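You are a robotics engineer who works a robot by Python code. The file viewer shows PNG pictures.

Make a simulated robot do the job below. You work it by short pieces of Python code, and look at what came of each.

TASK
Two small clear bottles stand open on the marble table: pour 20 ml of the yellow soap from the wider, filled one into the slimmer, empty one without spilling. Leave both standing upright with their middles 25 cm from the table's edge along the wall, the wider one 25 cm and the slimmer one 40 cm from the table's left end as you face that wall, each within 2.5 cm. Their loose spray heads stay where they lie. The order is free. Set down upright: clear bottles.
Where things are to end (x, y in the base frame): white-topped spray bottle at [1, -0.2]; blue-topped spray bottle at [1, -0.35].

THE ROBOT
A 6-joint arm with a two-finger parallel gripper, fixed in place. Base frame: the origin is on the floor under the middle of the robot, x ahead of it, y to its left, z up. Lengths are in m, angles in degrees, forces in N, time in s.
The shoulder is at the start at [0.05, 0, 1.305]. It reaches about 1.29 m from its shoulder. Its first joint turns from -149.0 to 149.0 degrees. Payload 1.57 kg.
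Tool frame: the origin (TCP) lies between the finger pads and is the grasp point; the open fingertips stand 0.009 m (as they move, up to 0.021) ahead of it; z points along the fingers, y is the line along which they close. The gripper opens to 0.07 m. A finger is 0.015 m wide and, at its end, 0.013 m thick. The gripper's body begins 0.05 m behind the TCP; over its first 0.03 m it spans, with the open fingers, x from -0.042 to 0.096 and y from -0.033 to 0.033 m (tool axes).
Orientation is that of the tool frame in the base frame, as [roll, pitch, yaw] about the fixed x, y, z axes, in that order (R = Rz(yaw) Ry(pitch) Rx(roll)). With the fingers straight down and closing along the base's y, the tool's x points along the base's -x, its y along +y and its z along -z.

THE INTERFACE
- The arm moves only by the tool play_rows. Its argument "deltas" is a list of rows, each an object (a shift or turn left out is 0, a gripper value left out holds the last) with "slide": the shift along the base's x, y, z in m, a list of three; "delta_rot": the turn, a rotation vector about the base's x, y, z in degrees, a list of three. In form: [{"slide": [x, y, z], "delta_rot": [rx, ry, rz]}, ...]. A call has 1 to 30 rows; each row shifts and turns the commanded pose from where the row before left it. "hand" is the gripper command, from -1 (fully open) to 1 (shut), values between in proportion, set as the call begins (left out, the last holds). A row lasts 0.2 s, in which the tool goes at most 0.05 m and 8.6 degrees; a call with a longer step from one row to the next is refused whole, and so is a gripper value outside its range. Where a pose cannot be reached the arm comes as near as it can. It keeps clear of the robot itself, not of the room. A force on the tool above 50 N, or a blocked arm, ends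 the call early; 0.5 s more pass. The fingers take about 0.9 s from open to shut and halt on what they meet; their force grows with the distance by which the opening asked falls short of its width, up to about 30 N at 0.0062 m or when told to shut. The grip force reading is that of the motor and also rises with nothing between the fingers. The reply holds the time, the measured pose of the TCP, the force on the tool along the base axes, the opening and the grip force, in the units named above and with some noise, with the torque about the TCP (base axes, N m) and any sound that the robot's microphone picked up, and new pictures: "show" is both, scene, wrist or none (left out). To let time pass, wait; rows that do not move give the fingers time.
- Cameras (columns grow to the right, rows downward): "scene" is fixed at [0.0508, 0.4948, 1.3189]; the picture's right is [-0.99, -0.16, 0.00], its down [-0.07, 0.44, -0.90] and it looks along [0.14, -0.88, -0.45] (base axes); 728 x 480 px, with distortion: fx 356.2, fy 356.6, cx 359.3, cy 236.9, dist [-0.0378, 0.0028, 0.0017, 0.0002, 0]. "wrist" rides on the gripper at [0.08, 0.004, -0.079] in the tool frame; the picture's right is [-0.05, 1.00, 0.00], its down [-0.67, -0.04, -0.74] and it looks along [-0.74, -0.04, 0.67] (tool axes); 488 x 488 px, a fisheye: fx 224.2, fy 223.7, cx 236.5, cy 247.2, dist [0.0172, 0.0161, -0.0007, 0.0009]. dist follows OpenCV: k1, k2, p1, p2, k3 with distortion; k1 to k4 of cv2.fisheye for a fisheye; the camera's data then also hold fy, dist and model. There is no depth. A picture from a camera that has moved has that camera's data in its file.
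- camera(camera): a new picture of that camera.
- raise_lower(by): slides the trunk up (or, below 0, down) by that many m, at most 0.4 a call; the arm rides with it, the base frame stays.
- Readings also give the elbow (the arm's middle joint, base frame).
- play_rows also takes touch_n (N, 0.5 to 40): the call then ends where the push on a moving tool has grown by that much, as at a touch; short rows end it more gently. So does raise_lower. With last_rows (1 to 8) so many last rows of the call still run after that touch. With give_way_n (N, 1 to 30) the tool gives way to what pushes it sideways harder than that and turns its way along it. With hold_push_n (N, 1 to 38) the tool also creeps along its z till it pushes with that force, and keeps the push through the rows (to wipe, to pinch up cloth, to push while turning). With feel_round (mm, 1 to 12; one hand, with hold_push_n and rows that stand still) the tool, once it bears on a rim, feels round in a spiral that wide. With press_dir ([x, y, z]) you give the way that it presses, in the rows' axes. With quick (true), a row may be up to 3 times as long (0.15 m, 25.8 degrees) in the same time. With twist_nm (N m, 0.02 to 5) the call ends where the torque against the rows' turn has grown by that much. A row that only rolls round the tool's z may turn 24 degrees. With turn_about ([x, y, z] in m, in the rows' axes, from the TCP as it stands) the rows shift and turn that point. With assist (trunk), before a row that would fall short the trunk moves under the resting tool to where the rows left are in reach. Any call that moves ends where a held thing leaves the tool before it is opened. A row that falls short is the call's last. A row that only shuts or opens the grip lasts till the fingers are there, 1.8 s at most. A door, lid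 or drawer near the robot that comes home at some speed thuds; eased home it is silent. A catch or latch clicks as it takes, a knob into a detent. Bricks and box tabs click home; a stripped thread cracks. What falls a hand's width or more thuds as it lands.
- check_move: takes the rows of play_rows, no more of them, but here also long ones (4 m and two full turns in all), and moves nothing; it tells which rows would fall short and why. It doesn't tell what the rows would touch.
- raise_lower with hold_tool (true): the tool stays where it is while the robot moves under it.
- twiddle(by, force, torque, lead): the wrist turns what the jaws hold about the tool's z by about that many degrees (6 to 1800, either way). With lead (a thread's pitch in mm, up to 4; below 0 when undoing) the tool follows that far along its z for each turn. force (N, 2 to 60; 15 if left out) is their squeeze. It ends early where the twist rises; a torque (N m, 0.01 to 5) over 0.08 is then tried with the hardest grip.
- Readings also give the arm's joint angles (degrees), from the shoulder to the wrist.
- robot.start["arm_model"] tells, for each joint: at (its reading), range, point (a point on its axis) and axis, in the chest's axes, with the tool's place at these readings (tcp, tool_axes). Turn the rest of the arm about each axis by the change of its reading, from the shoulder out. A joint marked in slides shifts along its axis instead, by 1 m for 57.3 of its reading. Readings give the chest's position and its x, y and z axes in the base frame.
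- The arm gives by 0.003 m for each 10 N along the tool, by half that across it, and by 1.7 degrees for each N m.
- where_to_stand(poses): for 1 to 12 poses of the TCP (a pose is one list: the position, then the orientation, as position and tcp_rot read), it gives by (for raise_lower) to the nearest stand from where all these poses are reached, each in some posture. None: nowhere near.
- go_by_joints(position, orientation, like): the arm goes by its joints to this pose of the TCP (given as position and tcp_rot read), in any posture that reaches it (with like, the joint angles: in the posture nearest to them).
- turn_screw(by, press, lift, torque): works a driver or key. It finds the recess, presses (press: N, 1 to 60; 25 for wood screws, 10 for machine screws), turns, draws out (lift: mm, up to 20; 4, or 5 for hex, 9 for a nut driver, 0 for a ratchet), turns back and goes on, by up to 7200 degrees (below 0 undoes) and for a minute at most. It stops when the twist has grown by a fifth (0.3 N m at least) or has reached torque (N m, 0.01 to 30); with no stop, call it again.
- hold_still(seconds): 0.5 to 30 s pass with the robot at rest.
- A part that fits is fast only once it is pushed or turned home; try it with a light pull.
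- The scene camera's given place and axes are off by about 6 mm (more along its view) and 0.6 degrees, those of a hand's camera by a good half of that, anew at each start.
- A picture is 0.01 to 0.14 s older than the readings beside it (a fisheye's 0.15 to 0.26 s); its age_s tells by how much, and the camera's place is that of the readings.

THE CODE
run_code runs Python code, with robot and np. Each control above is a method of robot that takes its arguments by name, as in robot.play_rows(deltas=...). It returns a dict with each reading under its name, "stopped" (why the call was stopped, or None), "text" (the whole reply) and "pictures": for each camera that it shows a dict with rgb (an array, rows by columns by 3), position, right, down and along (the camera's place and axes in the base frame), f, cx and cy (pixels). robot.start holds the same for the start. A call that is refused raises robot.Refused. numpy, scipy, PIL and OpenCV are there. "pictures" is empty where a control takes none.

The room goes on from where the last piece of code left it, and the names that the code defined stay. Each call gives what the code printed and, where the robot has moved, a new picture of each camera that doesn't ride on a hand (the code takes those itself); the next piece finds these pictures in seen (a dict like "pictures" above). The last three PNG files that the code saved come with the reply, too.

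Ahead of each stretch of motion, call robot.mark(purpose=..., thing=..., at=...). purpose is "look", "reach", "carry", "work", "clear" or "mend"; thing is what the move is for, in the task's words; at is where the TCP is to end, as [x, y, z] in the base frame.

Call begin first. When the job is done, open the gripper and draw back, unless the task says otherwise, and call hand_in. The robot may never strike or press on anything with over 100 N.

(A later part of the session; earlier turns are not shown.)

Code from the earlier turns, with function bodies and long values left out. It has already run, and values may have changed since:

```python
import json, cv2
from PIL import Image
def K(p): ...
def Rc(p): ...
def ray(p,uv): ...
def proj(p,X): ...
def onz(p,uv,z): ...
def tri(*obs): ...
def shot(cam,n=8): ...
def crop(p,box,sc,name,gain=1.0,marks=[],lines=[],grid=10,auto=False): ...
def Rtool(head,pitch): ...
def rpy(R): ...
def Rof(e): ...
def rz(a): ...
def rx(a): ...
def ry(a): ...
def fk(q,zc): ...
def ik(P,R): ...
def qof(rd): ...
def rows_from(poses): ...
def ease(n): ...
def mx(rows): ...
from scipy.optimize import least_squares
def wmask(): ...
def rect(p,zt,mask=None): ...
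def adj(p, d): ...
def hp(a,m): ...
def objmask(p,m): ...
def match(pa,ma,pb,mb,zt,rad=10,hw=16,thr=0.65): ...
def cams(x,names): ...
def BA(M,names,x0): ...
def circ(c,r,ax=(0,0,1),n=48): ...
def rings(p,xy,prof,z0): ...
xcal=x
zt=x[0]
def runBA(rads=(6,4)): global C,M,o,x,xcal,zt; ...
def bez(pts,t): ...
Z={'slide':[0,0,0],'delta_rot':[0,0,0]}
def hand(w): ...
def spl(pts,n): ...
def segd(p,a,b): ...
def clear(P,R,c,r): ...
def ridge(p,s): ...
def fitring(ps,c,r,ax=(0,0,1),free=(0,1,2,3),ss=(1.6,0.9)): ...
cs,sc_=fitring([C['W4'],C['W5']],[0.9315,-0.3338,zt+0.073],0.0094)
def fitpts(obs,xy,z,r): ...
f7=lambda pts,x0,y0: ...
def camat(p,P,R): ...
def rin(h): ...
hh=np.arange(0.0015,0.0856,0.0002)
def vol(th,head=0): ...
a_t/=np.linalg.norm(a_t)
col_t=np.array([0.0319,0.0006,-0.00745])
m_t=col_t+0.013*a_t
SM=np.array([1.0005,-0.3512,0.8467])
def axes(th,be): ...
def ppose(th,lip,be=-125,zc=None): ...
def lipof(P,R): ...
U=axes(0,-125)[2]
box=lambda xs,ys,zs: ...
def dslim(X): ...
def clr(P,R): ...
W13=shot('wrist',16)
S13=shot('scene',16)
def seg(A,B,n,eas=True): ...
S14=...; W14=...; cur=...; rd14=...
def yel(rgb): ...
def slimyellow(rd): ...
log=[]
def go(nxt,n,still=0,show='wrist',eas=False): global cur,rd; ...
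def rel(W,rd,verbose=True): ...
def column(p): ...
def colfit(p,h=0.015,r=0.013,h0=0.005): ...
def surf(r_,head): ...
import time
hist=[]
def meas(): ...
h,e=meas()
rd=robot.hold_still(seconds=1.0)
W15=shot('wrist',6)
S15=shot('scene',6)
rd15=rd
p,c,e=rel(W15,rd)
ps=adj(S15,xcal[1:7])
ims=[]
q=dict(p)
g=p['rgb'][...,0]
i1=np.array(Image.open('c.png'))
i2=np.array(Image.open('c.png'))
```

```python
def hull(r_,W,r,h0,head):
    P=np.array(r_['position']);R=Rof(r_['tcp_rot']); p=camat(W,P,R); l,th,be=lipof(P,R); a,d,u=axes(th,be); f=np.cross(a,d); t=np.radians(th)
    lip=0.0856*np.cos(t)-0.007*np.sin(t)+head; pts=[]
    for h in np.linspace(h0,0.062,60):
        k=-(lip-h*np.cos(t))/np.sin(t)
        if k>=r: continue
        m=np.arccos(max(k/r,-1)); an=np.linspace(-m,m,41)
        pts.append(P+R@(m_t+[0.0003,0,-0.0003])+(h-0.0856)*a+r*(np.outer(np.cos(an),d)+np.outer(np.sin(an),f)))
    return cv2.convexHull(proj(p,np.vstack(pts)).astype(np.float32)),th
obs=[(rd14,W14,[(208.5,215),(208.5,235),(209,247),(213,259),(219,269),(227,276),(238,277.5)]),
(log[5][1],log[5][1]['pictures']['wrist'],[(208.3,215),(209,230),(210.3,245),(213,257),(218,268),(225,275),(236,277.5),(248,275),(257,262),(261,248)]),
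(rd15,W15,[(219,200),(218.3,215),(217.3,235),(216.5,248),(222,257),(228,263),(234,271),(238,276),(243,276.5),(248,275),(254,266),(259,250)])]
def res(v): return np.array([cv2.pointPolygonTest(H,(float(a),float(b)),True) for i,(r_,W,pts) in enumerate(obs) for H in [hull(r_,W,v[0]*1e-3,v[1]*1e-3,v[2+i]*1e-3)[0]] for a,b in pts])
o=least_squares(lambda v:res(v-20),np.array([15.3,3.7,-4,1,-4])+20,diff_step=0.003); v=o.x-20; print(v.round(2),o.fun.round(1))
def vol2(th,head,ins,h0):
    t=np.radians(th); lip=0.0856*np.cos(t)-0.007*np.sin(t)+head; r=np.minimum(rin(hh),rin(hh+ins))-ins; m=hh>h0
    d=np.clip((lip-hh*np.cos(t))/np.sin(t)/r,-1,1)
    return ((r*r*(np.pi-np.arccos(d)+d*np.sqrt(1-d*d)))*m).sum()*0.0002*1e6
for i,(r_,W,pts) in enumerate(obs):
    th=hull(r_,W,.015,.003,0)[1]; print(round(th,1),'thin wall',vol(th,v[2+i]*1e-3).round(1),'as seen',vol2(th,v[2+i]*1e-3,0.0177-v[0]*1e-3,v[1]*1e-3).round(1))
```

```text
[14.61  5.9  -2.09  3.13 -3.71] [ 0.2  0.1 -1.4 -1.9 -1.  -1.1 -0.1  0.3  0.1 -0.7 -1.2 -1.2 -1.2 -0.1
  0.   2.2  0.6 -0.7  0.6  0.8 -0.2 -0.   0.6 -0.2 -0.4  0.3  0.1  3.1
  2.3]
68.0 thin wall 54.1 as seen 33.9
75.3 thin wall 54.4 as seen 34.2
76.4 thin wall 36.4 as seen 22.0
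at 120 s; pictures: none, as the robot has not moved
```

```python
Fw=[]
for i in range(4):
    t0=time.time(); rd=robot.hold_still(seconds=8); Fw.append(rd['mean force']); print(rd['t'],rd['mean force'],rd['moment'],round(time.time()-t0,1))
    if time.time()-t0>60: break
print([(r_['t'],r_['wrist_force'][2],r_.get('mean force',[0,0,None])[2]) for _,r_ in log])
W16=shot('wrist',2); p,c,e=rel(W16,rd); print(colfit(p))
crop(W16,(130,60,430,340),4,'b.png',gain=1.5,grid=20)
```

```text
131.2 [-0.02, 0.13, -0.34] [0.01, -0.01, -0.01] 25.3
139.4 [0.1, 0.08, -0.42] [0.03, -0.01, 0.0] 18.5
147.7 [0.0, 0.05, -0.37] [-0.01, -0.01, -0.01] 17.2
155.9 [-0.01, -0.05, -0.35] [-0.03, -0.02, -0.01] 18.0
[(52.1, -0.5, -0.74), (53.2, -0.5, None), (54.2, 0.2, None), (55.2, -0.5, None), (56.2, -0.2, None), (57.2, -0.5, None), (58.5, -1.0, None), (63.7, -1.5, -0.99), (68.8, -0.2, None), (71.7, -1.1, None), (74.6, -0.7, None), (78.5, -0.8, -0.57), (84.0, -0.7, -0.39), (86.5, -0.7, -0.2), (89.0, -1.5, -0.7), (91.8, -0.9, None), (94.4, -0.6, None), (96.5, -2.0, None), (111.7, -0.4, -0.4)]
t 155.9 tilt 76.37 lip-mouth [ 2.1 -0.5  8.1] 15.3
(array([11.64, 29.7 ]), np.float64(0.26), array([11.26,  2.99]), np.float64(0.13))
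at 157 s; pictures: scene, b.png
```

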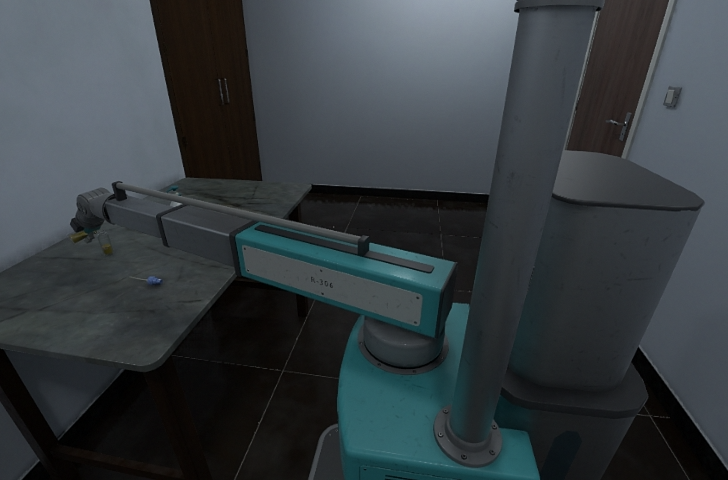

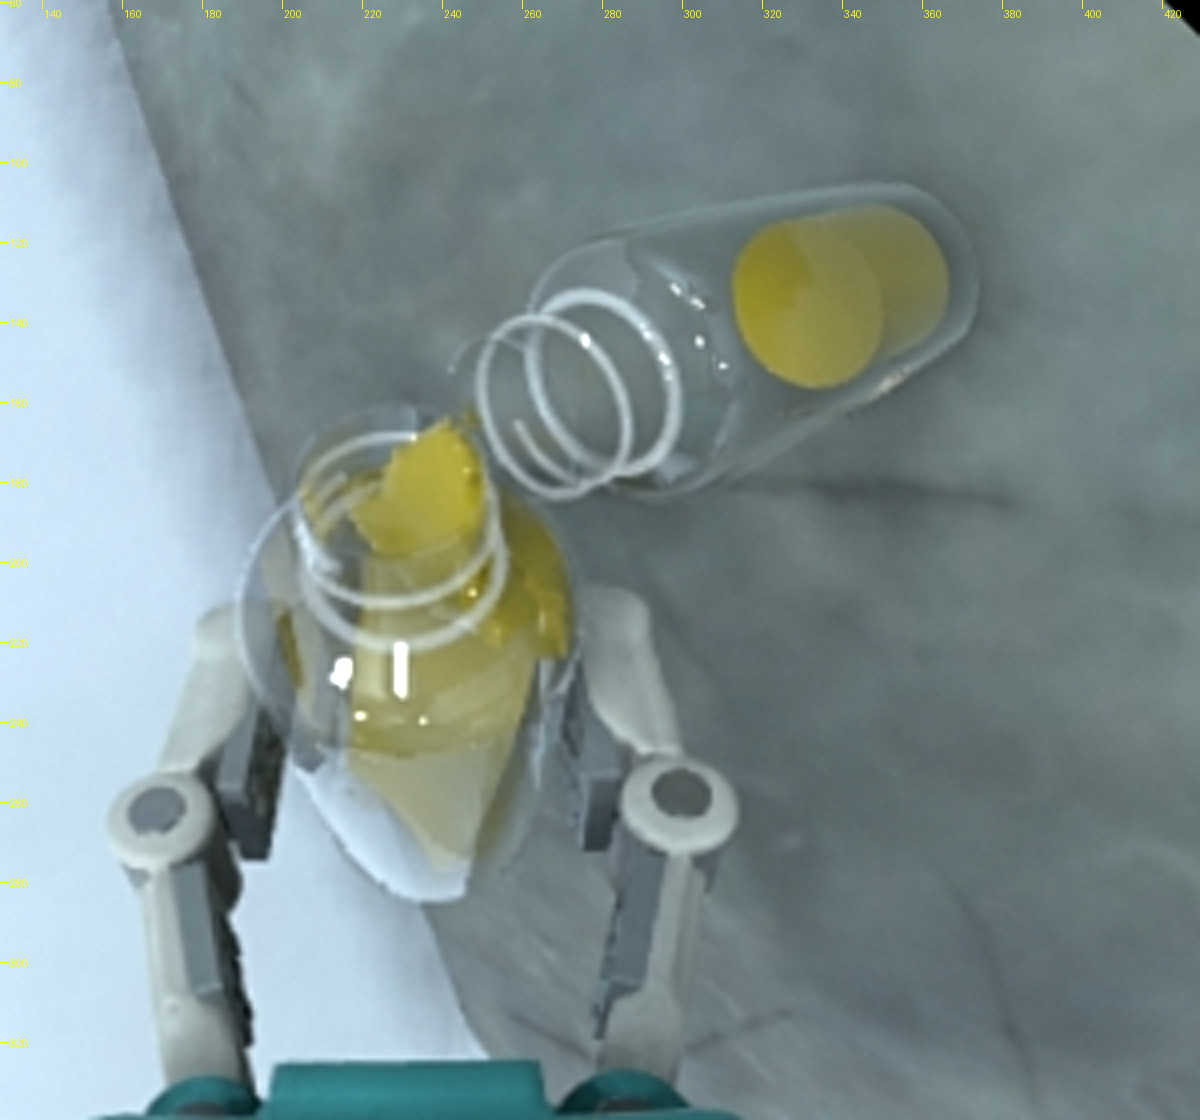

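```python
F1=[]
for i in range(2):
    t0=time.time(); rd=robot.hold_still(seconds=30); F1.append(rd['mean force']); print(rd['t'],rd['mean force'],round(time.time()-t0,1))
```

```text
189.7 [0.04, 0.0, -0.4] 68.3
219.9 [0.01, 0.03, -0.36] 68.2
at 220 s; pictures: scene
```

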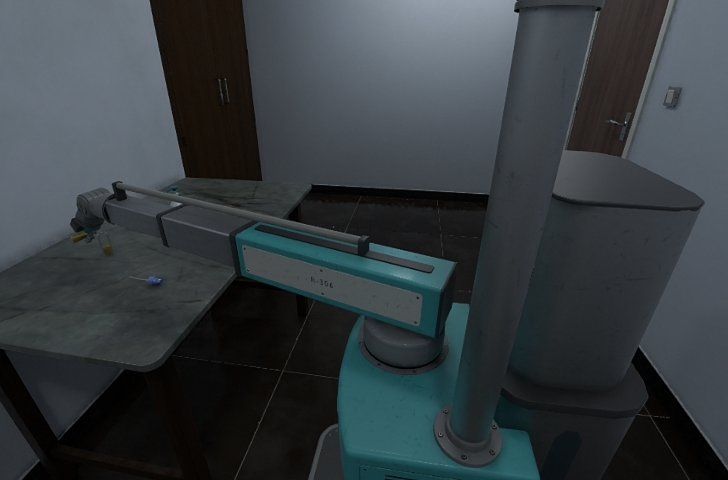

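```python
for i in range(2):
    t0=time.time(); rd=robot.hold_still(seconds=30); F1.append(rd['mean force']); print(rd['t'],rd['mean force'],round(time.time()-t0,1))
print(np.mean(F1+[np.mean(Fw,0)],0))
```

```text
252.1 [-0.02, -0.03, -0.45] 83.3
282.2 [0.02, -0.05, -0.43] 74.5
[ 0.0135  0.0005 -0.402 ]
at 282 s; pictures: scene
```

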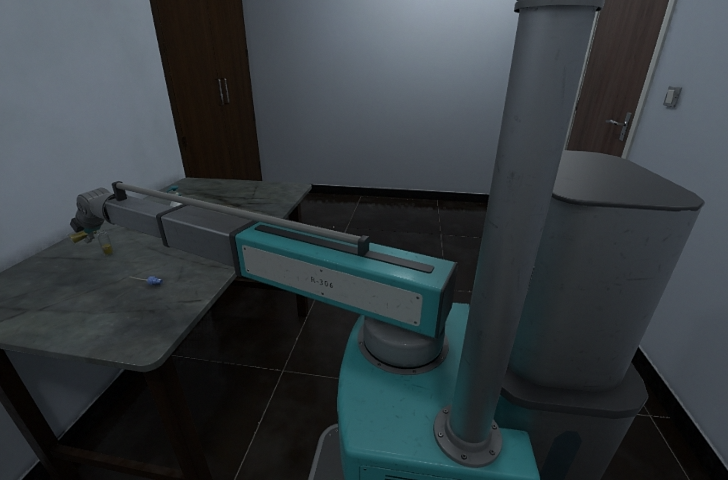

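```python
W17=shot('wrist',16); p,c,e=rel(W17,rd); print(colfit(p), rd['finger_force'])
w,s2=fitring([camat(W17,np.zeros(3),np.eye(3))],col_t,0.0095,ax=a_t,free=(0,1,2),ss=(0.9,)); print('slip',((w[:3]-col_t)*1e3).round(2))
g=np.arange(-18,18,0.05)*1e-3; X,Y_=np.meshgrid(g,g)
u=proj(p,np.c_[SM[0]+X.ravel(),SM[1]+Y_.ravel(),np.full(X.size,zt+0.0297)]).astype(np.float32)
a=cv2.remap(p['rgb'].astype(np.float32),u[:,0].reshape(X.shape),u[:,1].reshape(X.shape),cv2.INTER_LANCZOS4)
Image.fromarray(np.clip((a-30)*3,0,255).astype(np.uint8)).save('a.png')
crop(W17,(195,150,285,250),10,'b.png',gain=1.7)
ims=[]
for r_ in [log[i][1] for i in (0,1,2,3,4,5,6,7)]:
    crop(r_['pictures']['wrist'],(195,150,285,250),5,'c.png',gain=1.6); ims.append(np.array(Image.open('c.png')))
Image.fromarray(np.vstack([np.hstack(ims[:4]),np.hstack(ims[4:])])).save('c.png')
```

```text
t 282.2 tilt 76.37 lip-mouth [ 2.1 -0.5  8.2] 15.1
(array([11.63, 29.7 ]), np.float64(0.26), array([11.22,  2.86]), np.float64(0.13)) 13.5
slip [ 0.24  0.09 -0.22]
at 290 s; pictures: a.png, b.png, c.png
```

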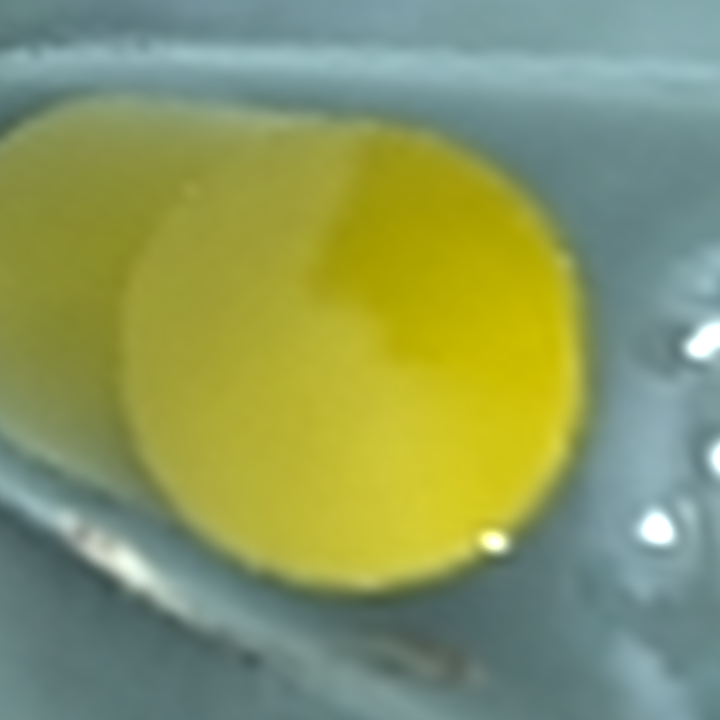

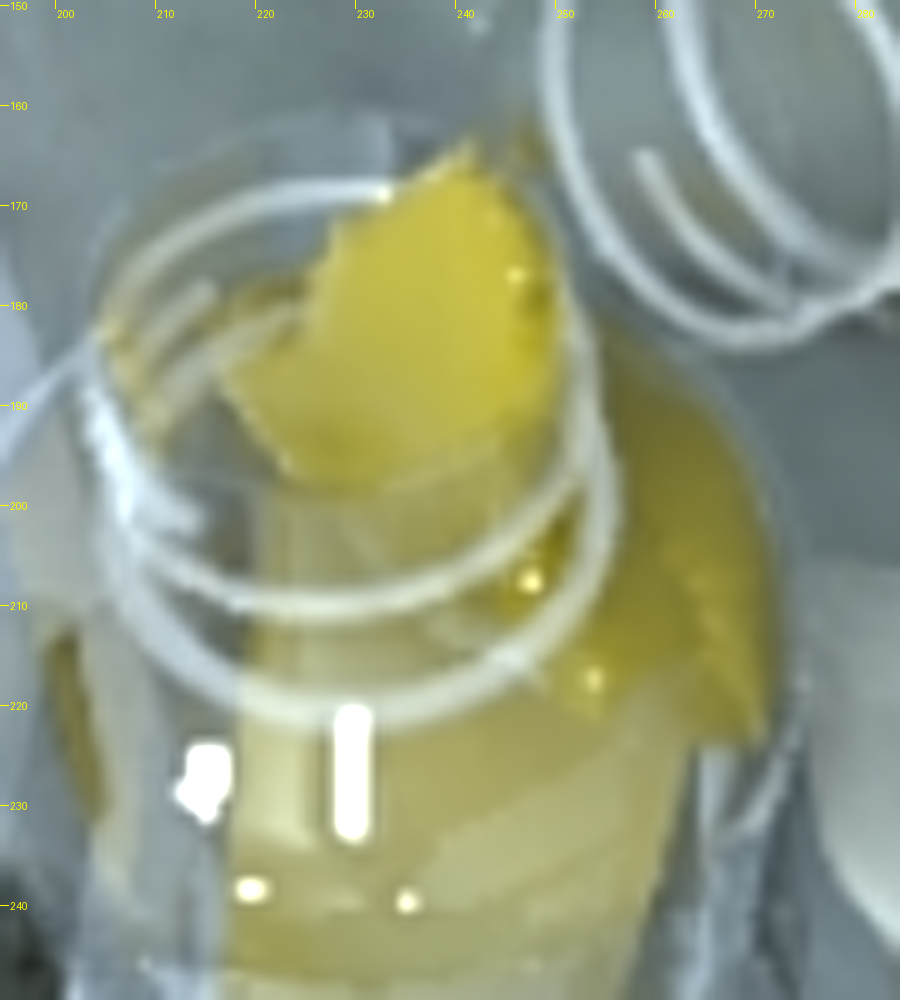

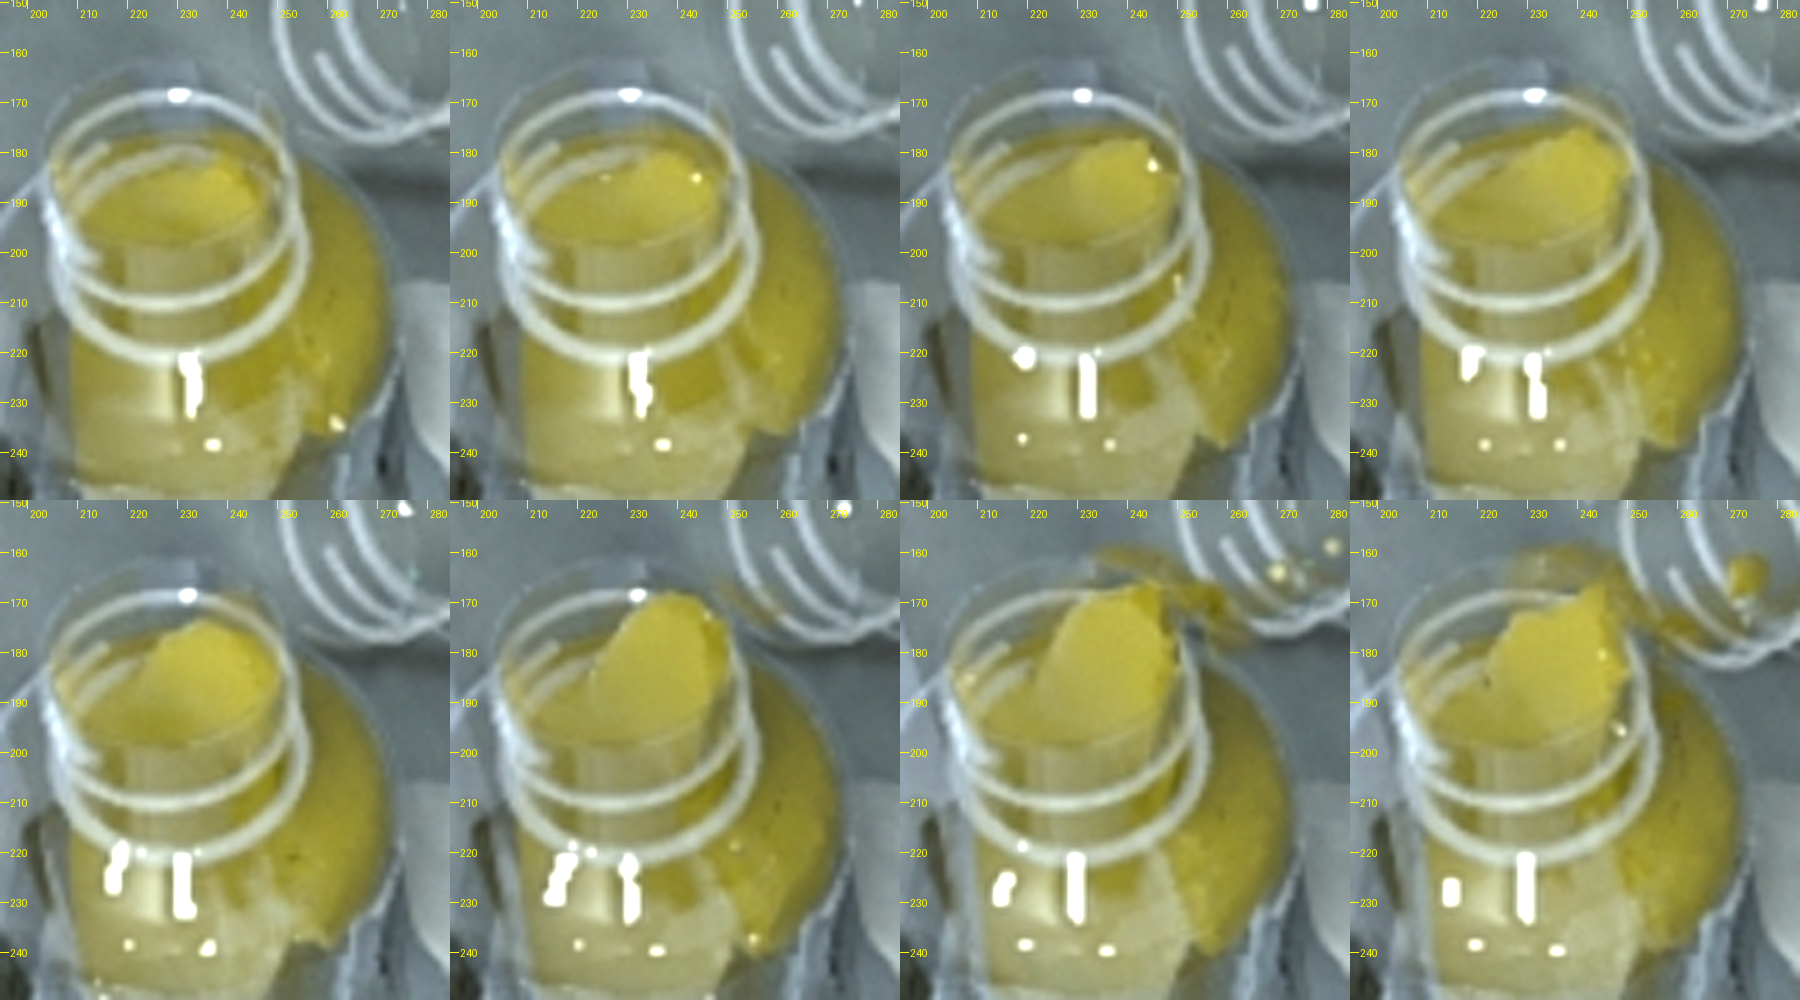

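```python
import pickle
def save(): pickle.dump(dict(F1=F1,Fw=Fw,cur=cur,xcal=xcal,zt=zt,cs=cs,SM=SM,F2=globals().get('F2')),open('state.pkl','wb'))
def weigh(F,n):
    global rd
    t0=time.time()
    for i in range(n):
        rd=robot.hold_still(seconds=30); F.append(rd['mean force']); save()
        if rd['stopped']: print(rd['text']); break
    A=np.array(F); print(rd['t'],A[-n:,2],'n',len(A),'mean',A.mean(0).round(4),'sd',A.std(0,ddof=1).round(3),'grip',rd['gripper_width'],rd['finger_force'],round(time.time()-t0))
print(cur); weigh(F1,4)
```

```text
[76.   1.9  0.1  7.6]
414.1 [-0.41 -0.43 -0.38 -0.44] n 8 mean [ 0.0038 -0.0138 -0.4125] sd [0.029 0.027 0.031] grip 0.0359 14.1 286
at 414 s; pictures: scene
```

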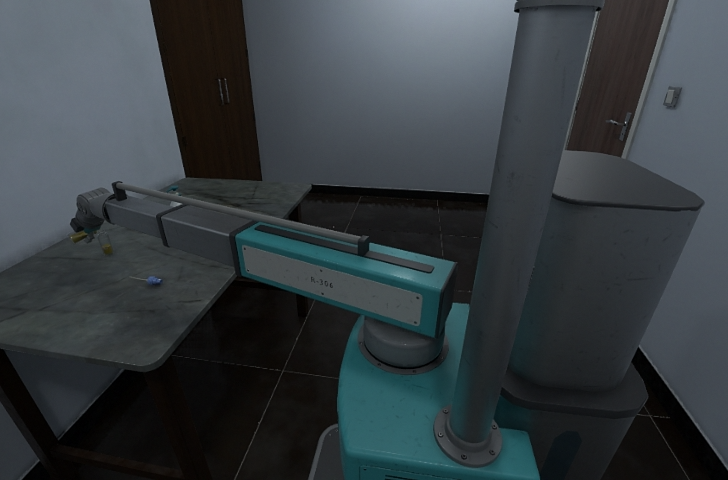

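```python
weigh(F1,4)
```

```text
538.0 [-0.39 -0.43 -0.44 -0.38] n 12 mean [-0.0042 -0.0033 -0.4117] sd [0.033 0.03  0.029] grip 0.0359 13.4 278
at 538 s; pictures: scene
```

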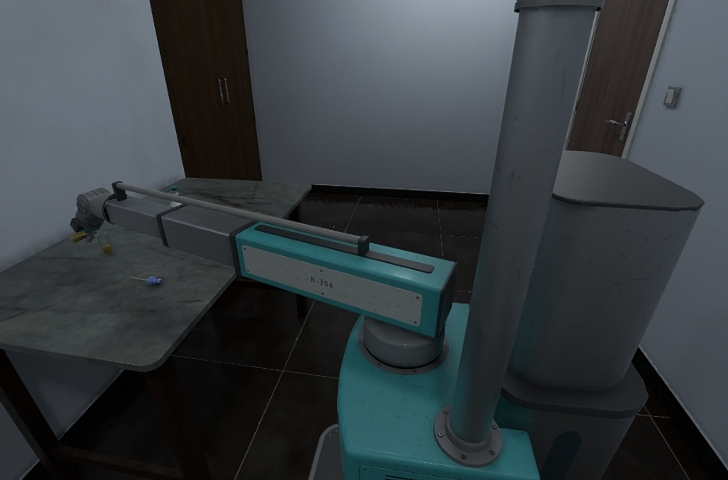

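```python
weigh(F1,4)
```

```text
660.5 [-0.45 -0.42 -0.42 -0.43] n 16 mean [-0.0044 -0.005  -0.4162] sd [0.028 0.033 0.027] grip 0.0359 13.4 271
at 661 s; pictures: scene
```

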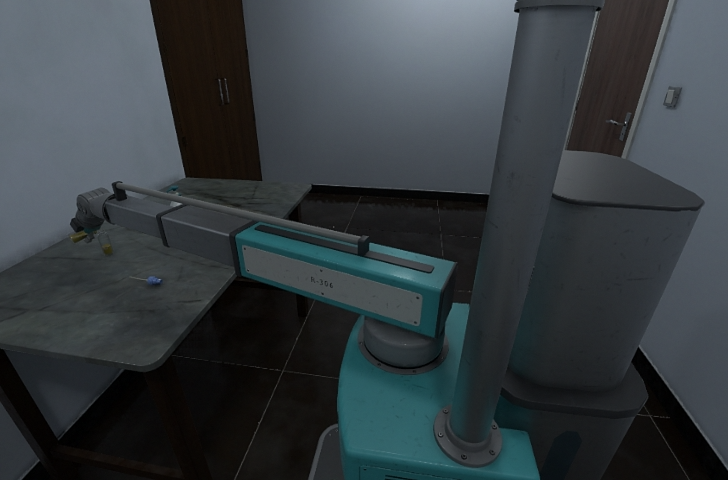

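```python
weigh(F1,4)
```

```text
783.2 [-0.39 -0.43 -0.38 -0.48] n 20 mean [-0.003 -0.006 -0.417] sd [0.029 0.031 0.03 ] grip 0.0359 13.4 291
at 783 s; pictures: scene
```

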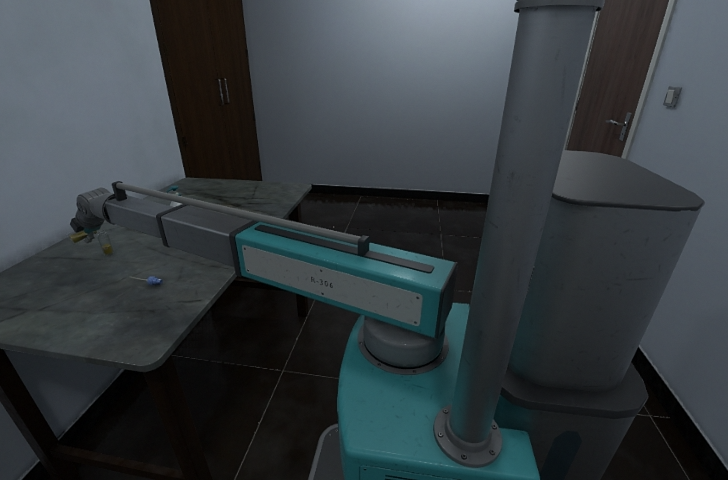

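```python
weigh(F1,4)
```

```text
906.0 [-0.4  -0.4  -0.38 -0.41] n 24 mean [-0.0033 -0.005  -0.4138] sd [0.027 0.029 0.029] grip 0.0359 12.6 314
at 906 s; pictures: scene
```

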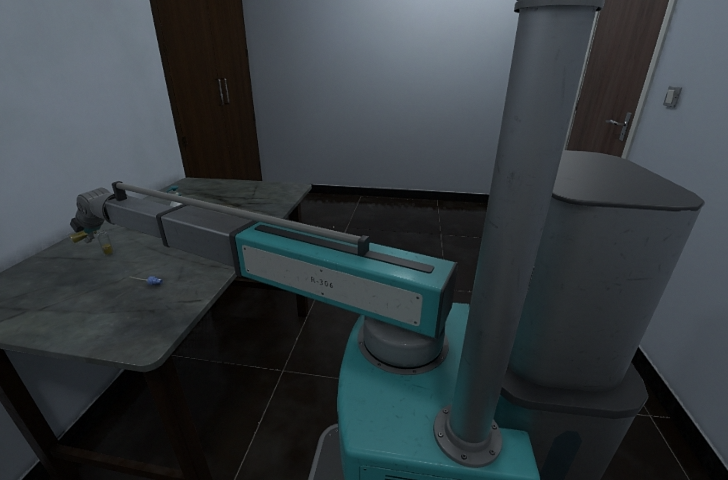

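```python
weigh(F1,4)
```

```text
1028.9 [-0.39 -0.43 -0.41 -0.41] n 28 mean [-0.0054 -0.0075 -0.4132] sd [0.027 0.028 0.027] grip 0.0356 12.8 308
at 1029 s; pictures: scene
```

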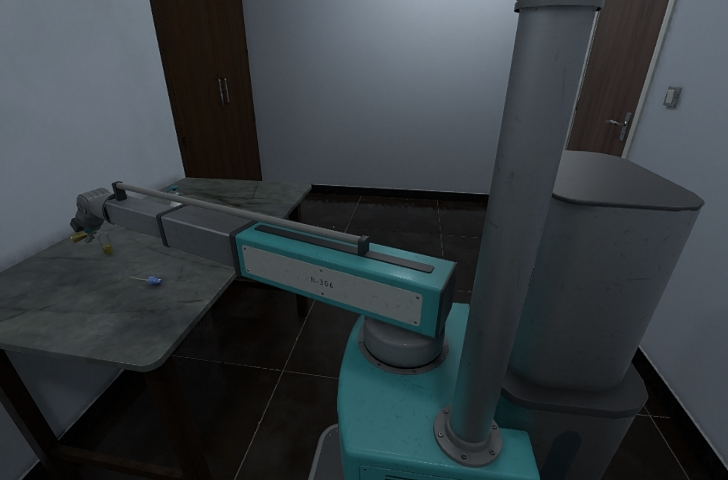

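```python
weigh(F1,4)
```

```text
1151.7 [-0.41 -0.41 -0.39 -0.39] n 32 mean [-0.0034 -0.0072 -0.4116] sd [0.026 0.026 0.026] grip 0.0356 13.0 364
at 1152 s; pictures: scene
```

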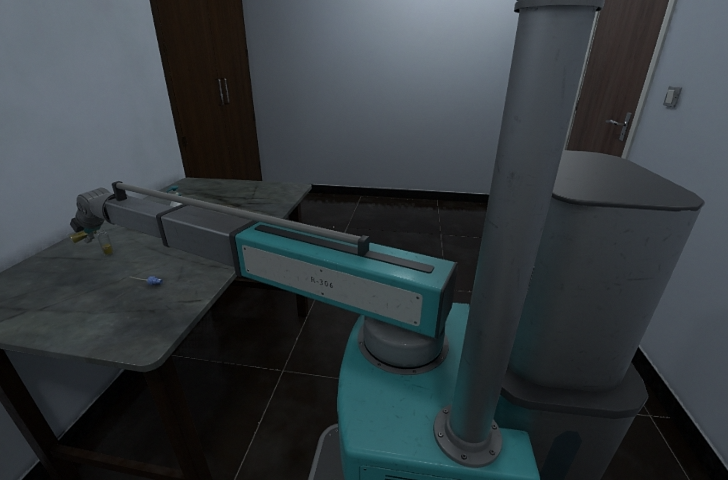

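```python
W18=shot('wrist',4); p,c,e=rel(W18,rd); print(colfit(p))
w,s2=fitring([camat(W18,np.zeros(3),np.eye(3))],col_t,0.0095,ax=a_t,free=(0,1,2)); slip=(w[:3]-col_t)*1e3; print('slip',slip.round(2),s2)
crop(W18,(130,60,430,340),4,'a.png',gain=1.5,grid=20)
if np.abs(slip).max()<1.0 and abs(e[0]-2)<1.2 and abs(e[1])<1.3 and s2>12:
    robot.mark(purpose='work',thing='pour yellow soap from the wider bottle into the slimmer one',at=ppose(87.2,SM+[0,0,0.0065]+0.0015*U)[0].tolist())
    n0=len(hist)
    go([84,1.3,0.2,6.0],6,0,show='wrist'); h,e=meas()
    go([86.9,1.1,0.2,5.8],10,0,show='wrist'); h,e=meas()
    for i in range(24):
        if h>=34.2 or rd['stopped'] or abs(e[0]-1.5)>3 or abs(e[1])>3: break
        if i>=2 and hist[-1][1]-hist[-3][1]<0.7 and cur[0]<88.5: go(cur+[0.3,0,0,0],2,0,show='wrist')
        else: rd=robot.play_rows(deltas=[Z]*2,show='wrist')
        h,e=meas()
    go([76,1.6,cur[2],7.6],5,8,show='both',eas=True); h,e=meas()
    ims=[]
    for i in np.linspace(n0,len(hist)-1,6).astype(int):
        crop(hist[i][2],(185,70,395,295),3,'b.png',gain=1.5,grid=20); ims.append(np.array(Image.open('b.png')))
    Image.fromarray(np.vstack([np.hstack(ims[:3]),np.hstack(ims[3:])])).save('b.png')
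```

```text
t 1151.7 tilt 76.37 lip-mouth [ 1.7 -0.4  7.8] 14.6
(array([11.62, 29.7 ]), np.float64(0.26), array([11.29,  3.43]), np.float64(0.13))
slip [ 0.19  0.09 -0.16] 8.64769653331185
at 1156 s; pictures: a.png
```

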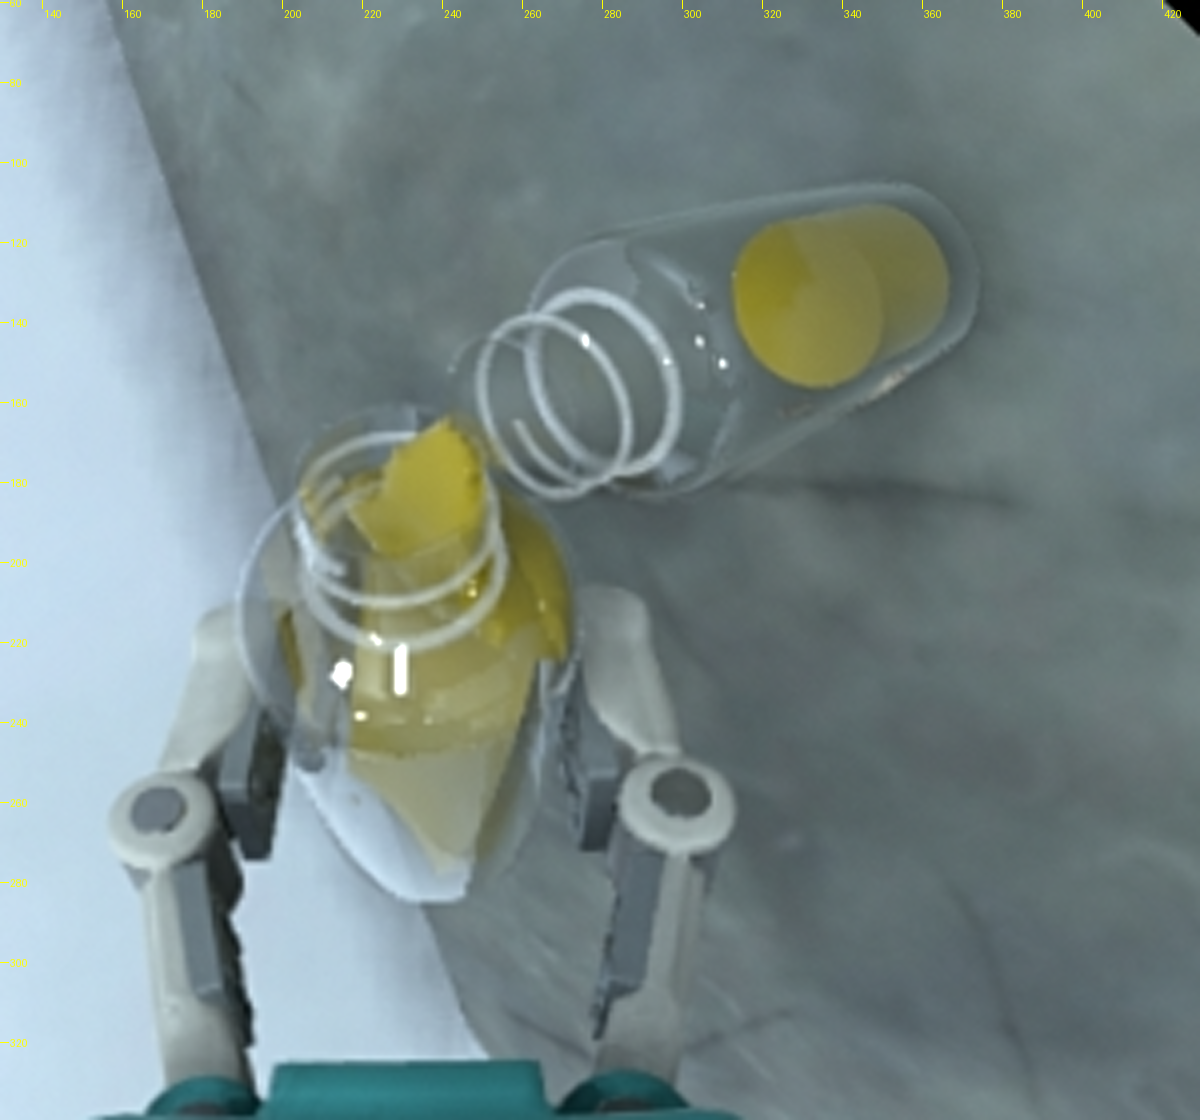

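```python
robot.mark(purpose='work',thing='pour yellow soap from the wider bottle into the slimmer one',at=ppose(87.2,SM+[0,0,0.0065]+0.0015*U)[0].tolist())
n0=len(hist)
go([84,1.3,0.2,6.0],6,0,show='wrist'); h,e=meas()
go([86.9,1.1,0.2,5.8],10,0,show='wrist'); h,e=meas()
for i in range(24):
    if h>=34.2 or rd['stopped'] or abs(e[0]-1.5)>3 or abs(e[1])>3: break
    if i>=2 and hist[-1][1]-hist[-3][1]<0.7 and cur[0]<88.5: go(cur+[0.3,0,0,0],2,0,show='wrist')
    else: rd=robot.play_rows(deltas=[Z]*2,show='wrist')
    h,e=meas()
go([76,1.6,cur[2],7.6],5,8,show='both',eas=True); h,e=meas()
def sheet(n0):
    ims=[]
    for i in np.linspace(n0,len(hist)-1,6).astype(int):
        crop(hist[i][2],(185,70,395,295),3,'b.png',gain=1.5,grid=20); ims.append(np.array(Image.open('b.png')))
    Image.fromarray(np.vstack([np.hstack(ims[:3]),np.hstack(ims[3:])])).save('b.png')
sheet(n0)
```

```text
t 1157.7 tilt 84.38 lip-mouth [1.  0.6 6.5] 14.7
   level [10.95 31.31] 0.23
t 1160.6 tilt 87.06 lip-mouth [0.6 0.2 6.4] 13.7
   level [11.71 29.41] 0.28
t 1161.4 tilt 86.97 lip-mouth [0.7 0.4 7.2] 12.3
   level [11.76 29.42] 0.28
t 1162.3 tilt 86.97 lip-mouth [0.7 0.4 7.2] 14.2
   level [11.72 29.48] 0.28
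t 1163.4 tilt 86.97 lip-mouth [0.7 0.4 7.2] 14.0
   level [11.7  29.53] 0.28
t 1164.6 tilt 87.67 lip-mouth [1.1 0.2 7.6] 14.6
   level [11.5  29.94] 0.26
t 1165.9 tilt 87.94 lip-mouth [0.7 0.3 6.7] 13.7
   level [11.59 30.29] 0.28
t 1166.7 tilt 87.96 lip-mouth [1.  0.8 6.8] 13.8
   level [11.69 29.64] 0.28
t 1167.9 tilt 88.37 lip-mouth [1.2 1.  6.8] 13.5
   level [11.59 29.72] 0.26
t 1168.8 tilt 88.34 lip-mouth [1.6 0.3 7.2] 13.5
   level [11.76 29.45] 0.28
t 1169.8 tilt 88.64 lip-mouth [1.4 0.3 6.9] 14.8
   level [11.64 30.16] 0.28
t 1170.7 tilt 88.73 lip-mouth [1.4 0.5 7.7] 14.0
   level [11.66 29.78] 0.28
t 1171.6 tilt 88.73 lip-mouth [1.3 0.5 7.6] 14.9
   level [11.65 29.85] 0.28
t 1172.5 tilt 88.73 lip-mouth [1.2 0.6 7.5] 13.8
   level [11.56 30.01] 0.28
t 1173.4 tilt 88.73 lip-mouth [1.3 0.5 7.6] 14.6
   level [11.68 29.69] 0.27
t 1174.3 tilt 88.73 lip-mouth [1.4 0.5 7.7] 13.7
   level [11.67 29.78] 0.28
t 1175.2 tilt 88.73 lip-mouth [1.2 0.5 7.6] 14.6
   level [11.64 29.83] 0.28
t 1176.1 tilt 88.73 lip-mouth [1.3 0.5 7.6] 14.7
   level [11.65 29.86] 0.28
t 1176.6 tilt 88.73 lip-mouth [1.2 0.5 7.6] 13.6
   level [11.67 29.81] 0.28
t 1177.1 tilt 88.73 lip-mouth [1.2 0.5 7.5] 14.1
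   level [11.65 29.82] 0.28
t 1177.6 tilt 88.73 lip-mouth [1.2 0.6 7.5] 13.8
   level [11.63 29.9 ] 0.28
t 1178.1 tilt 88.73 lip-mouth [1.2 0.6 7.5] 14.4
   level [11.64 29.83] 0.28
t 1178.6 tilt 88.73 lip-mouth [1.2 0.6 7.6] 13.5
   level [11.63 29.9 ] 0.28
t 1179.1 tilt 88.73 lip-mouth [1.2 0.5 7.5] 15.0
   level [11.65 29.85] 0.28
t 1179.6 tilt 88.73 lip-mouth [1.4 0.5 7.6] 14.0
   level [11.66 29.8 ] 0.28
t 1180.1 tilt 88.73 lip-mouth [1.3 0.5 7.6] 14.6
   level [11.67 29.74] 0.28
t 1182.8 tilt 76.33 lip-mouth [0.5 0.9 8.5] 15.6
   level [11.58 29.83] 0.26
at 1183 s; pictures: scene, b.png
```

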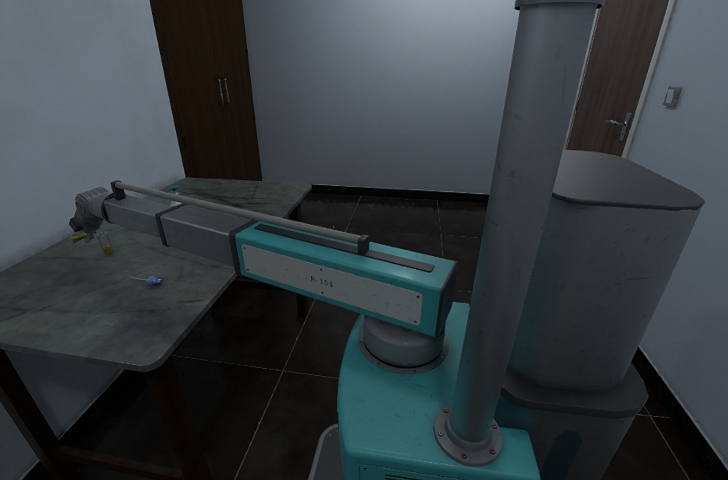

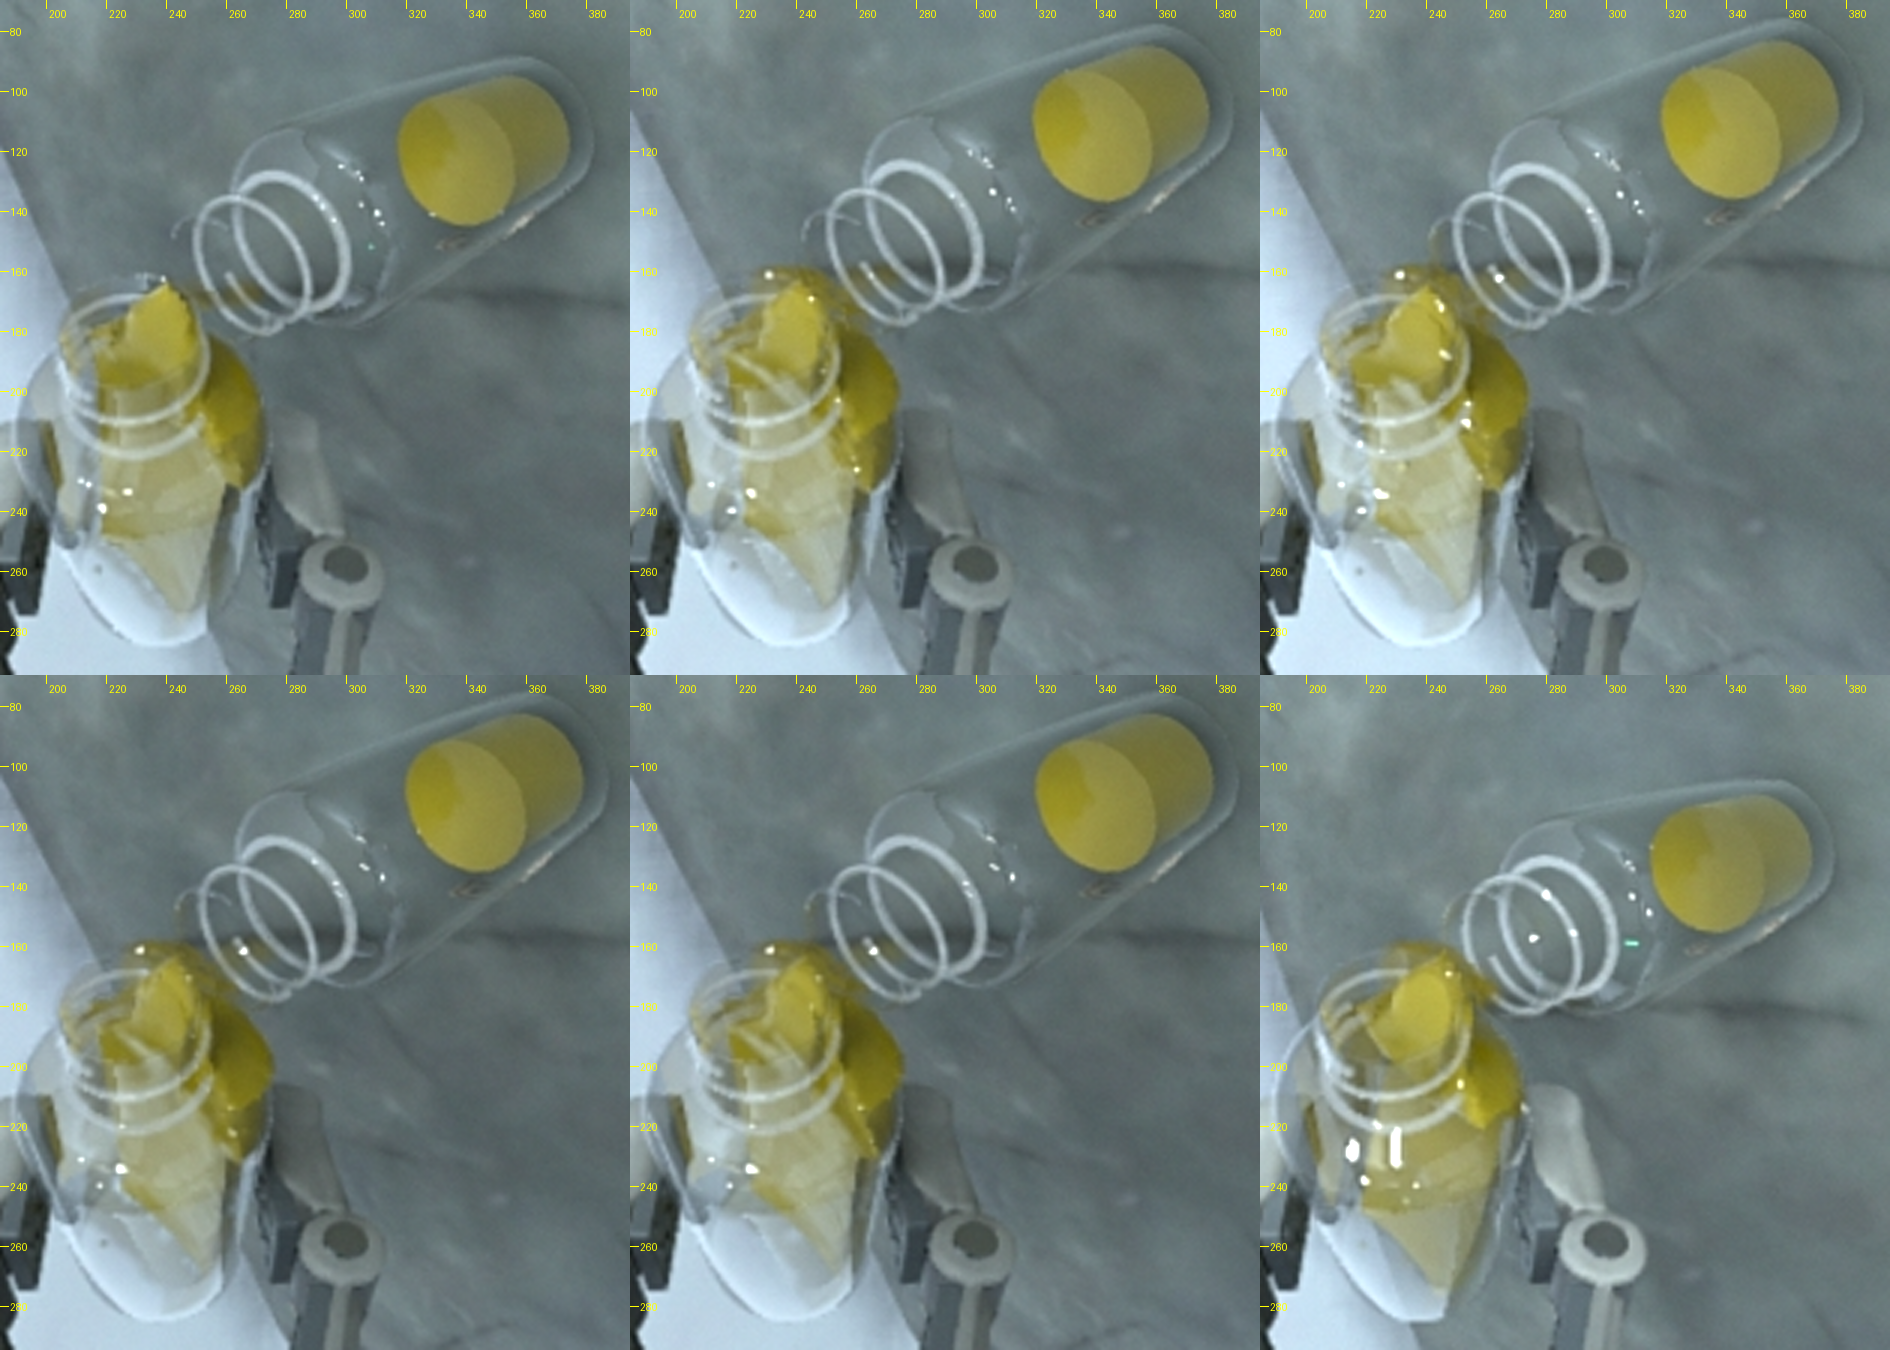

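```python
W19=shot('wrist',6); S19=shot('scene',6); rd19=rd
q=dict(hist[-3][2]); q['rgb']=np.mean([hist[i][2]['rgb'] for i in range(-9,-1)],0)
q2=dict(q); q2['rgb']=np.mean([hist[i][2]['rgb'] for i in range(10,17)],0)
ims=[]
for w_ in [q2,q,W19]:
    crop(w_,(195,145,290,290),6,'a.png',gain=1.7); ims.append(np.array(Image.open('a.png')))
Image.fromarray(np.hstack(ims)).save('a.png')
ims=[]
for s_ in [S15,S19]:
    crop(s_,(60,215,125,275),13,'b.png',gain=2.2,grid=5); ims.append(np.array(Image.open('b.png')))
Image.fromarray(np.hstack(ims)).save('b.png')
crop(W19,(0,0,488,488),2,'c.png',gain=1.6,grid=50)
```

```text
at 1190 s; pictures: a.png, b.png, c.png
```

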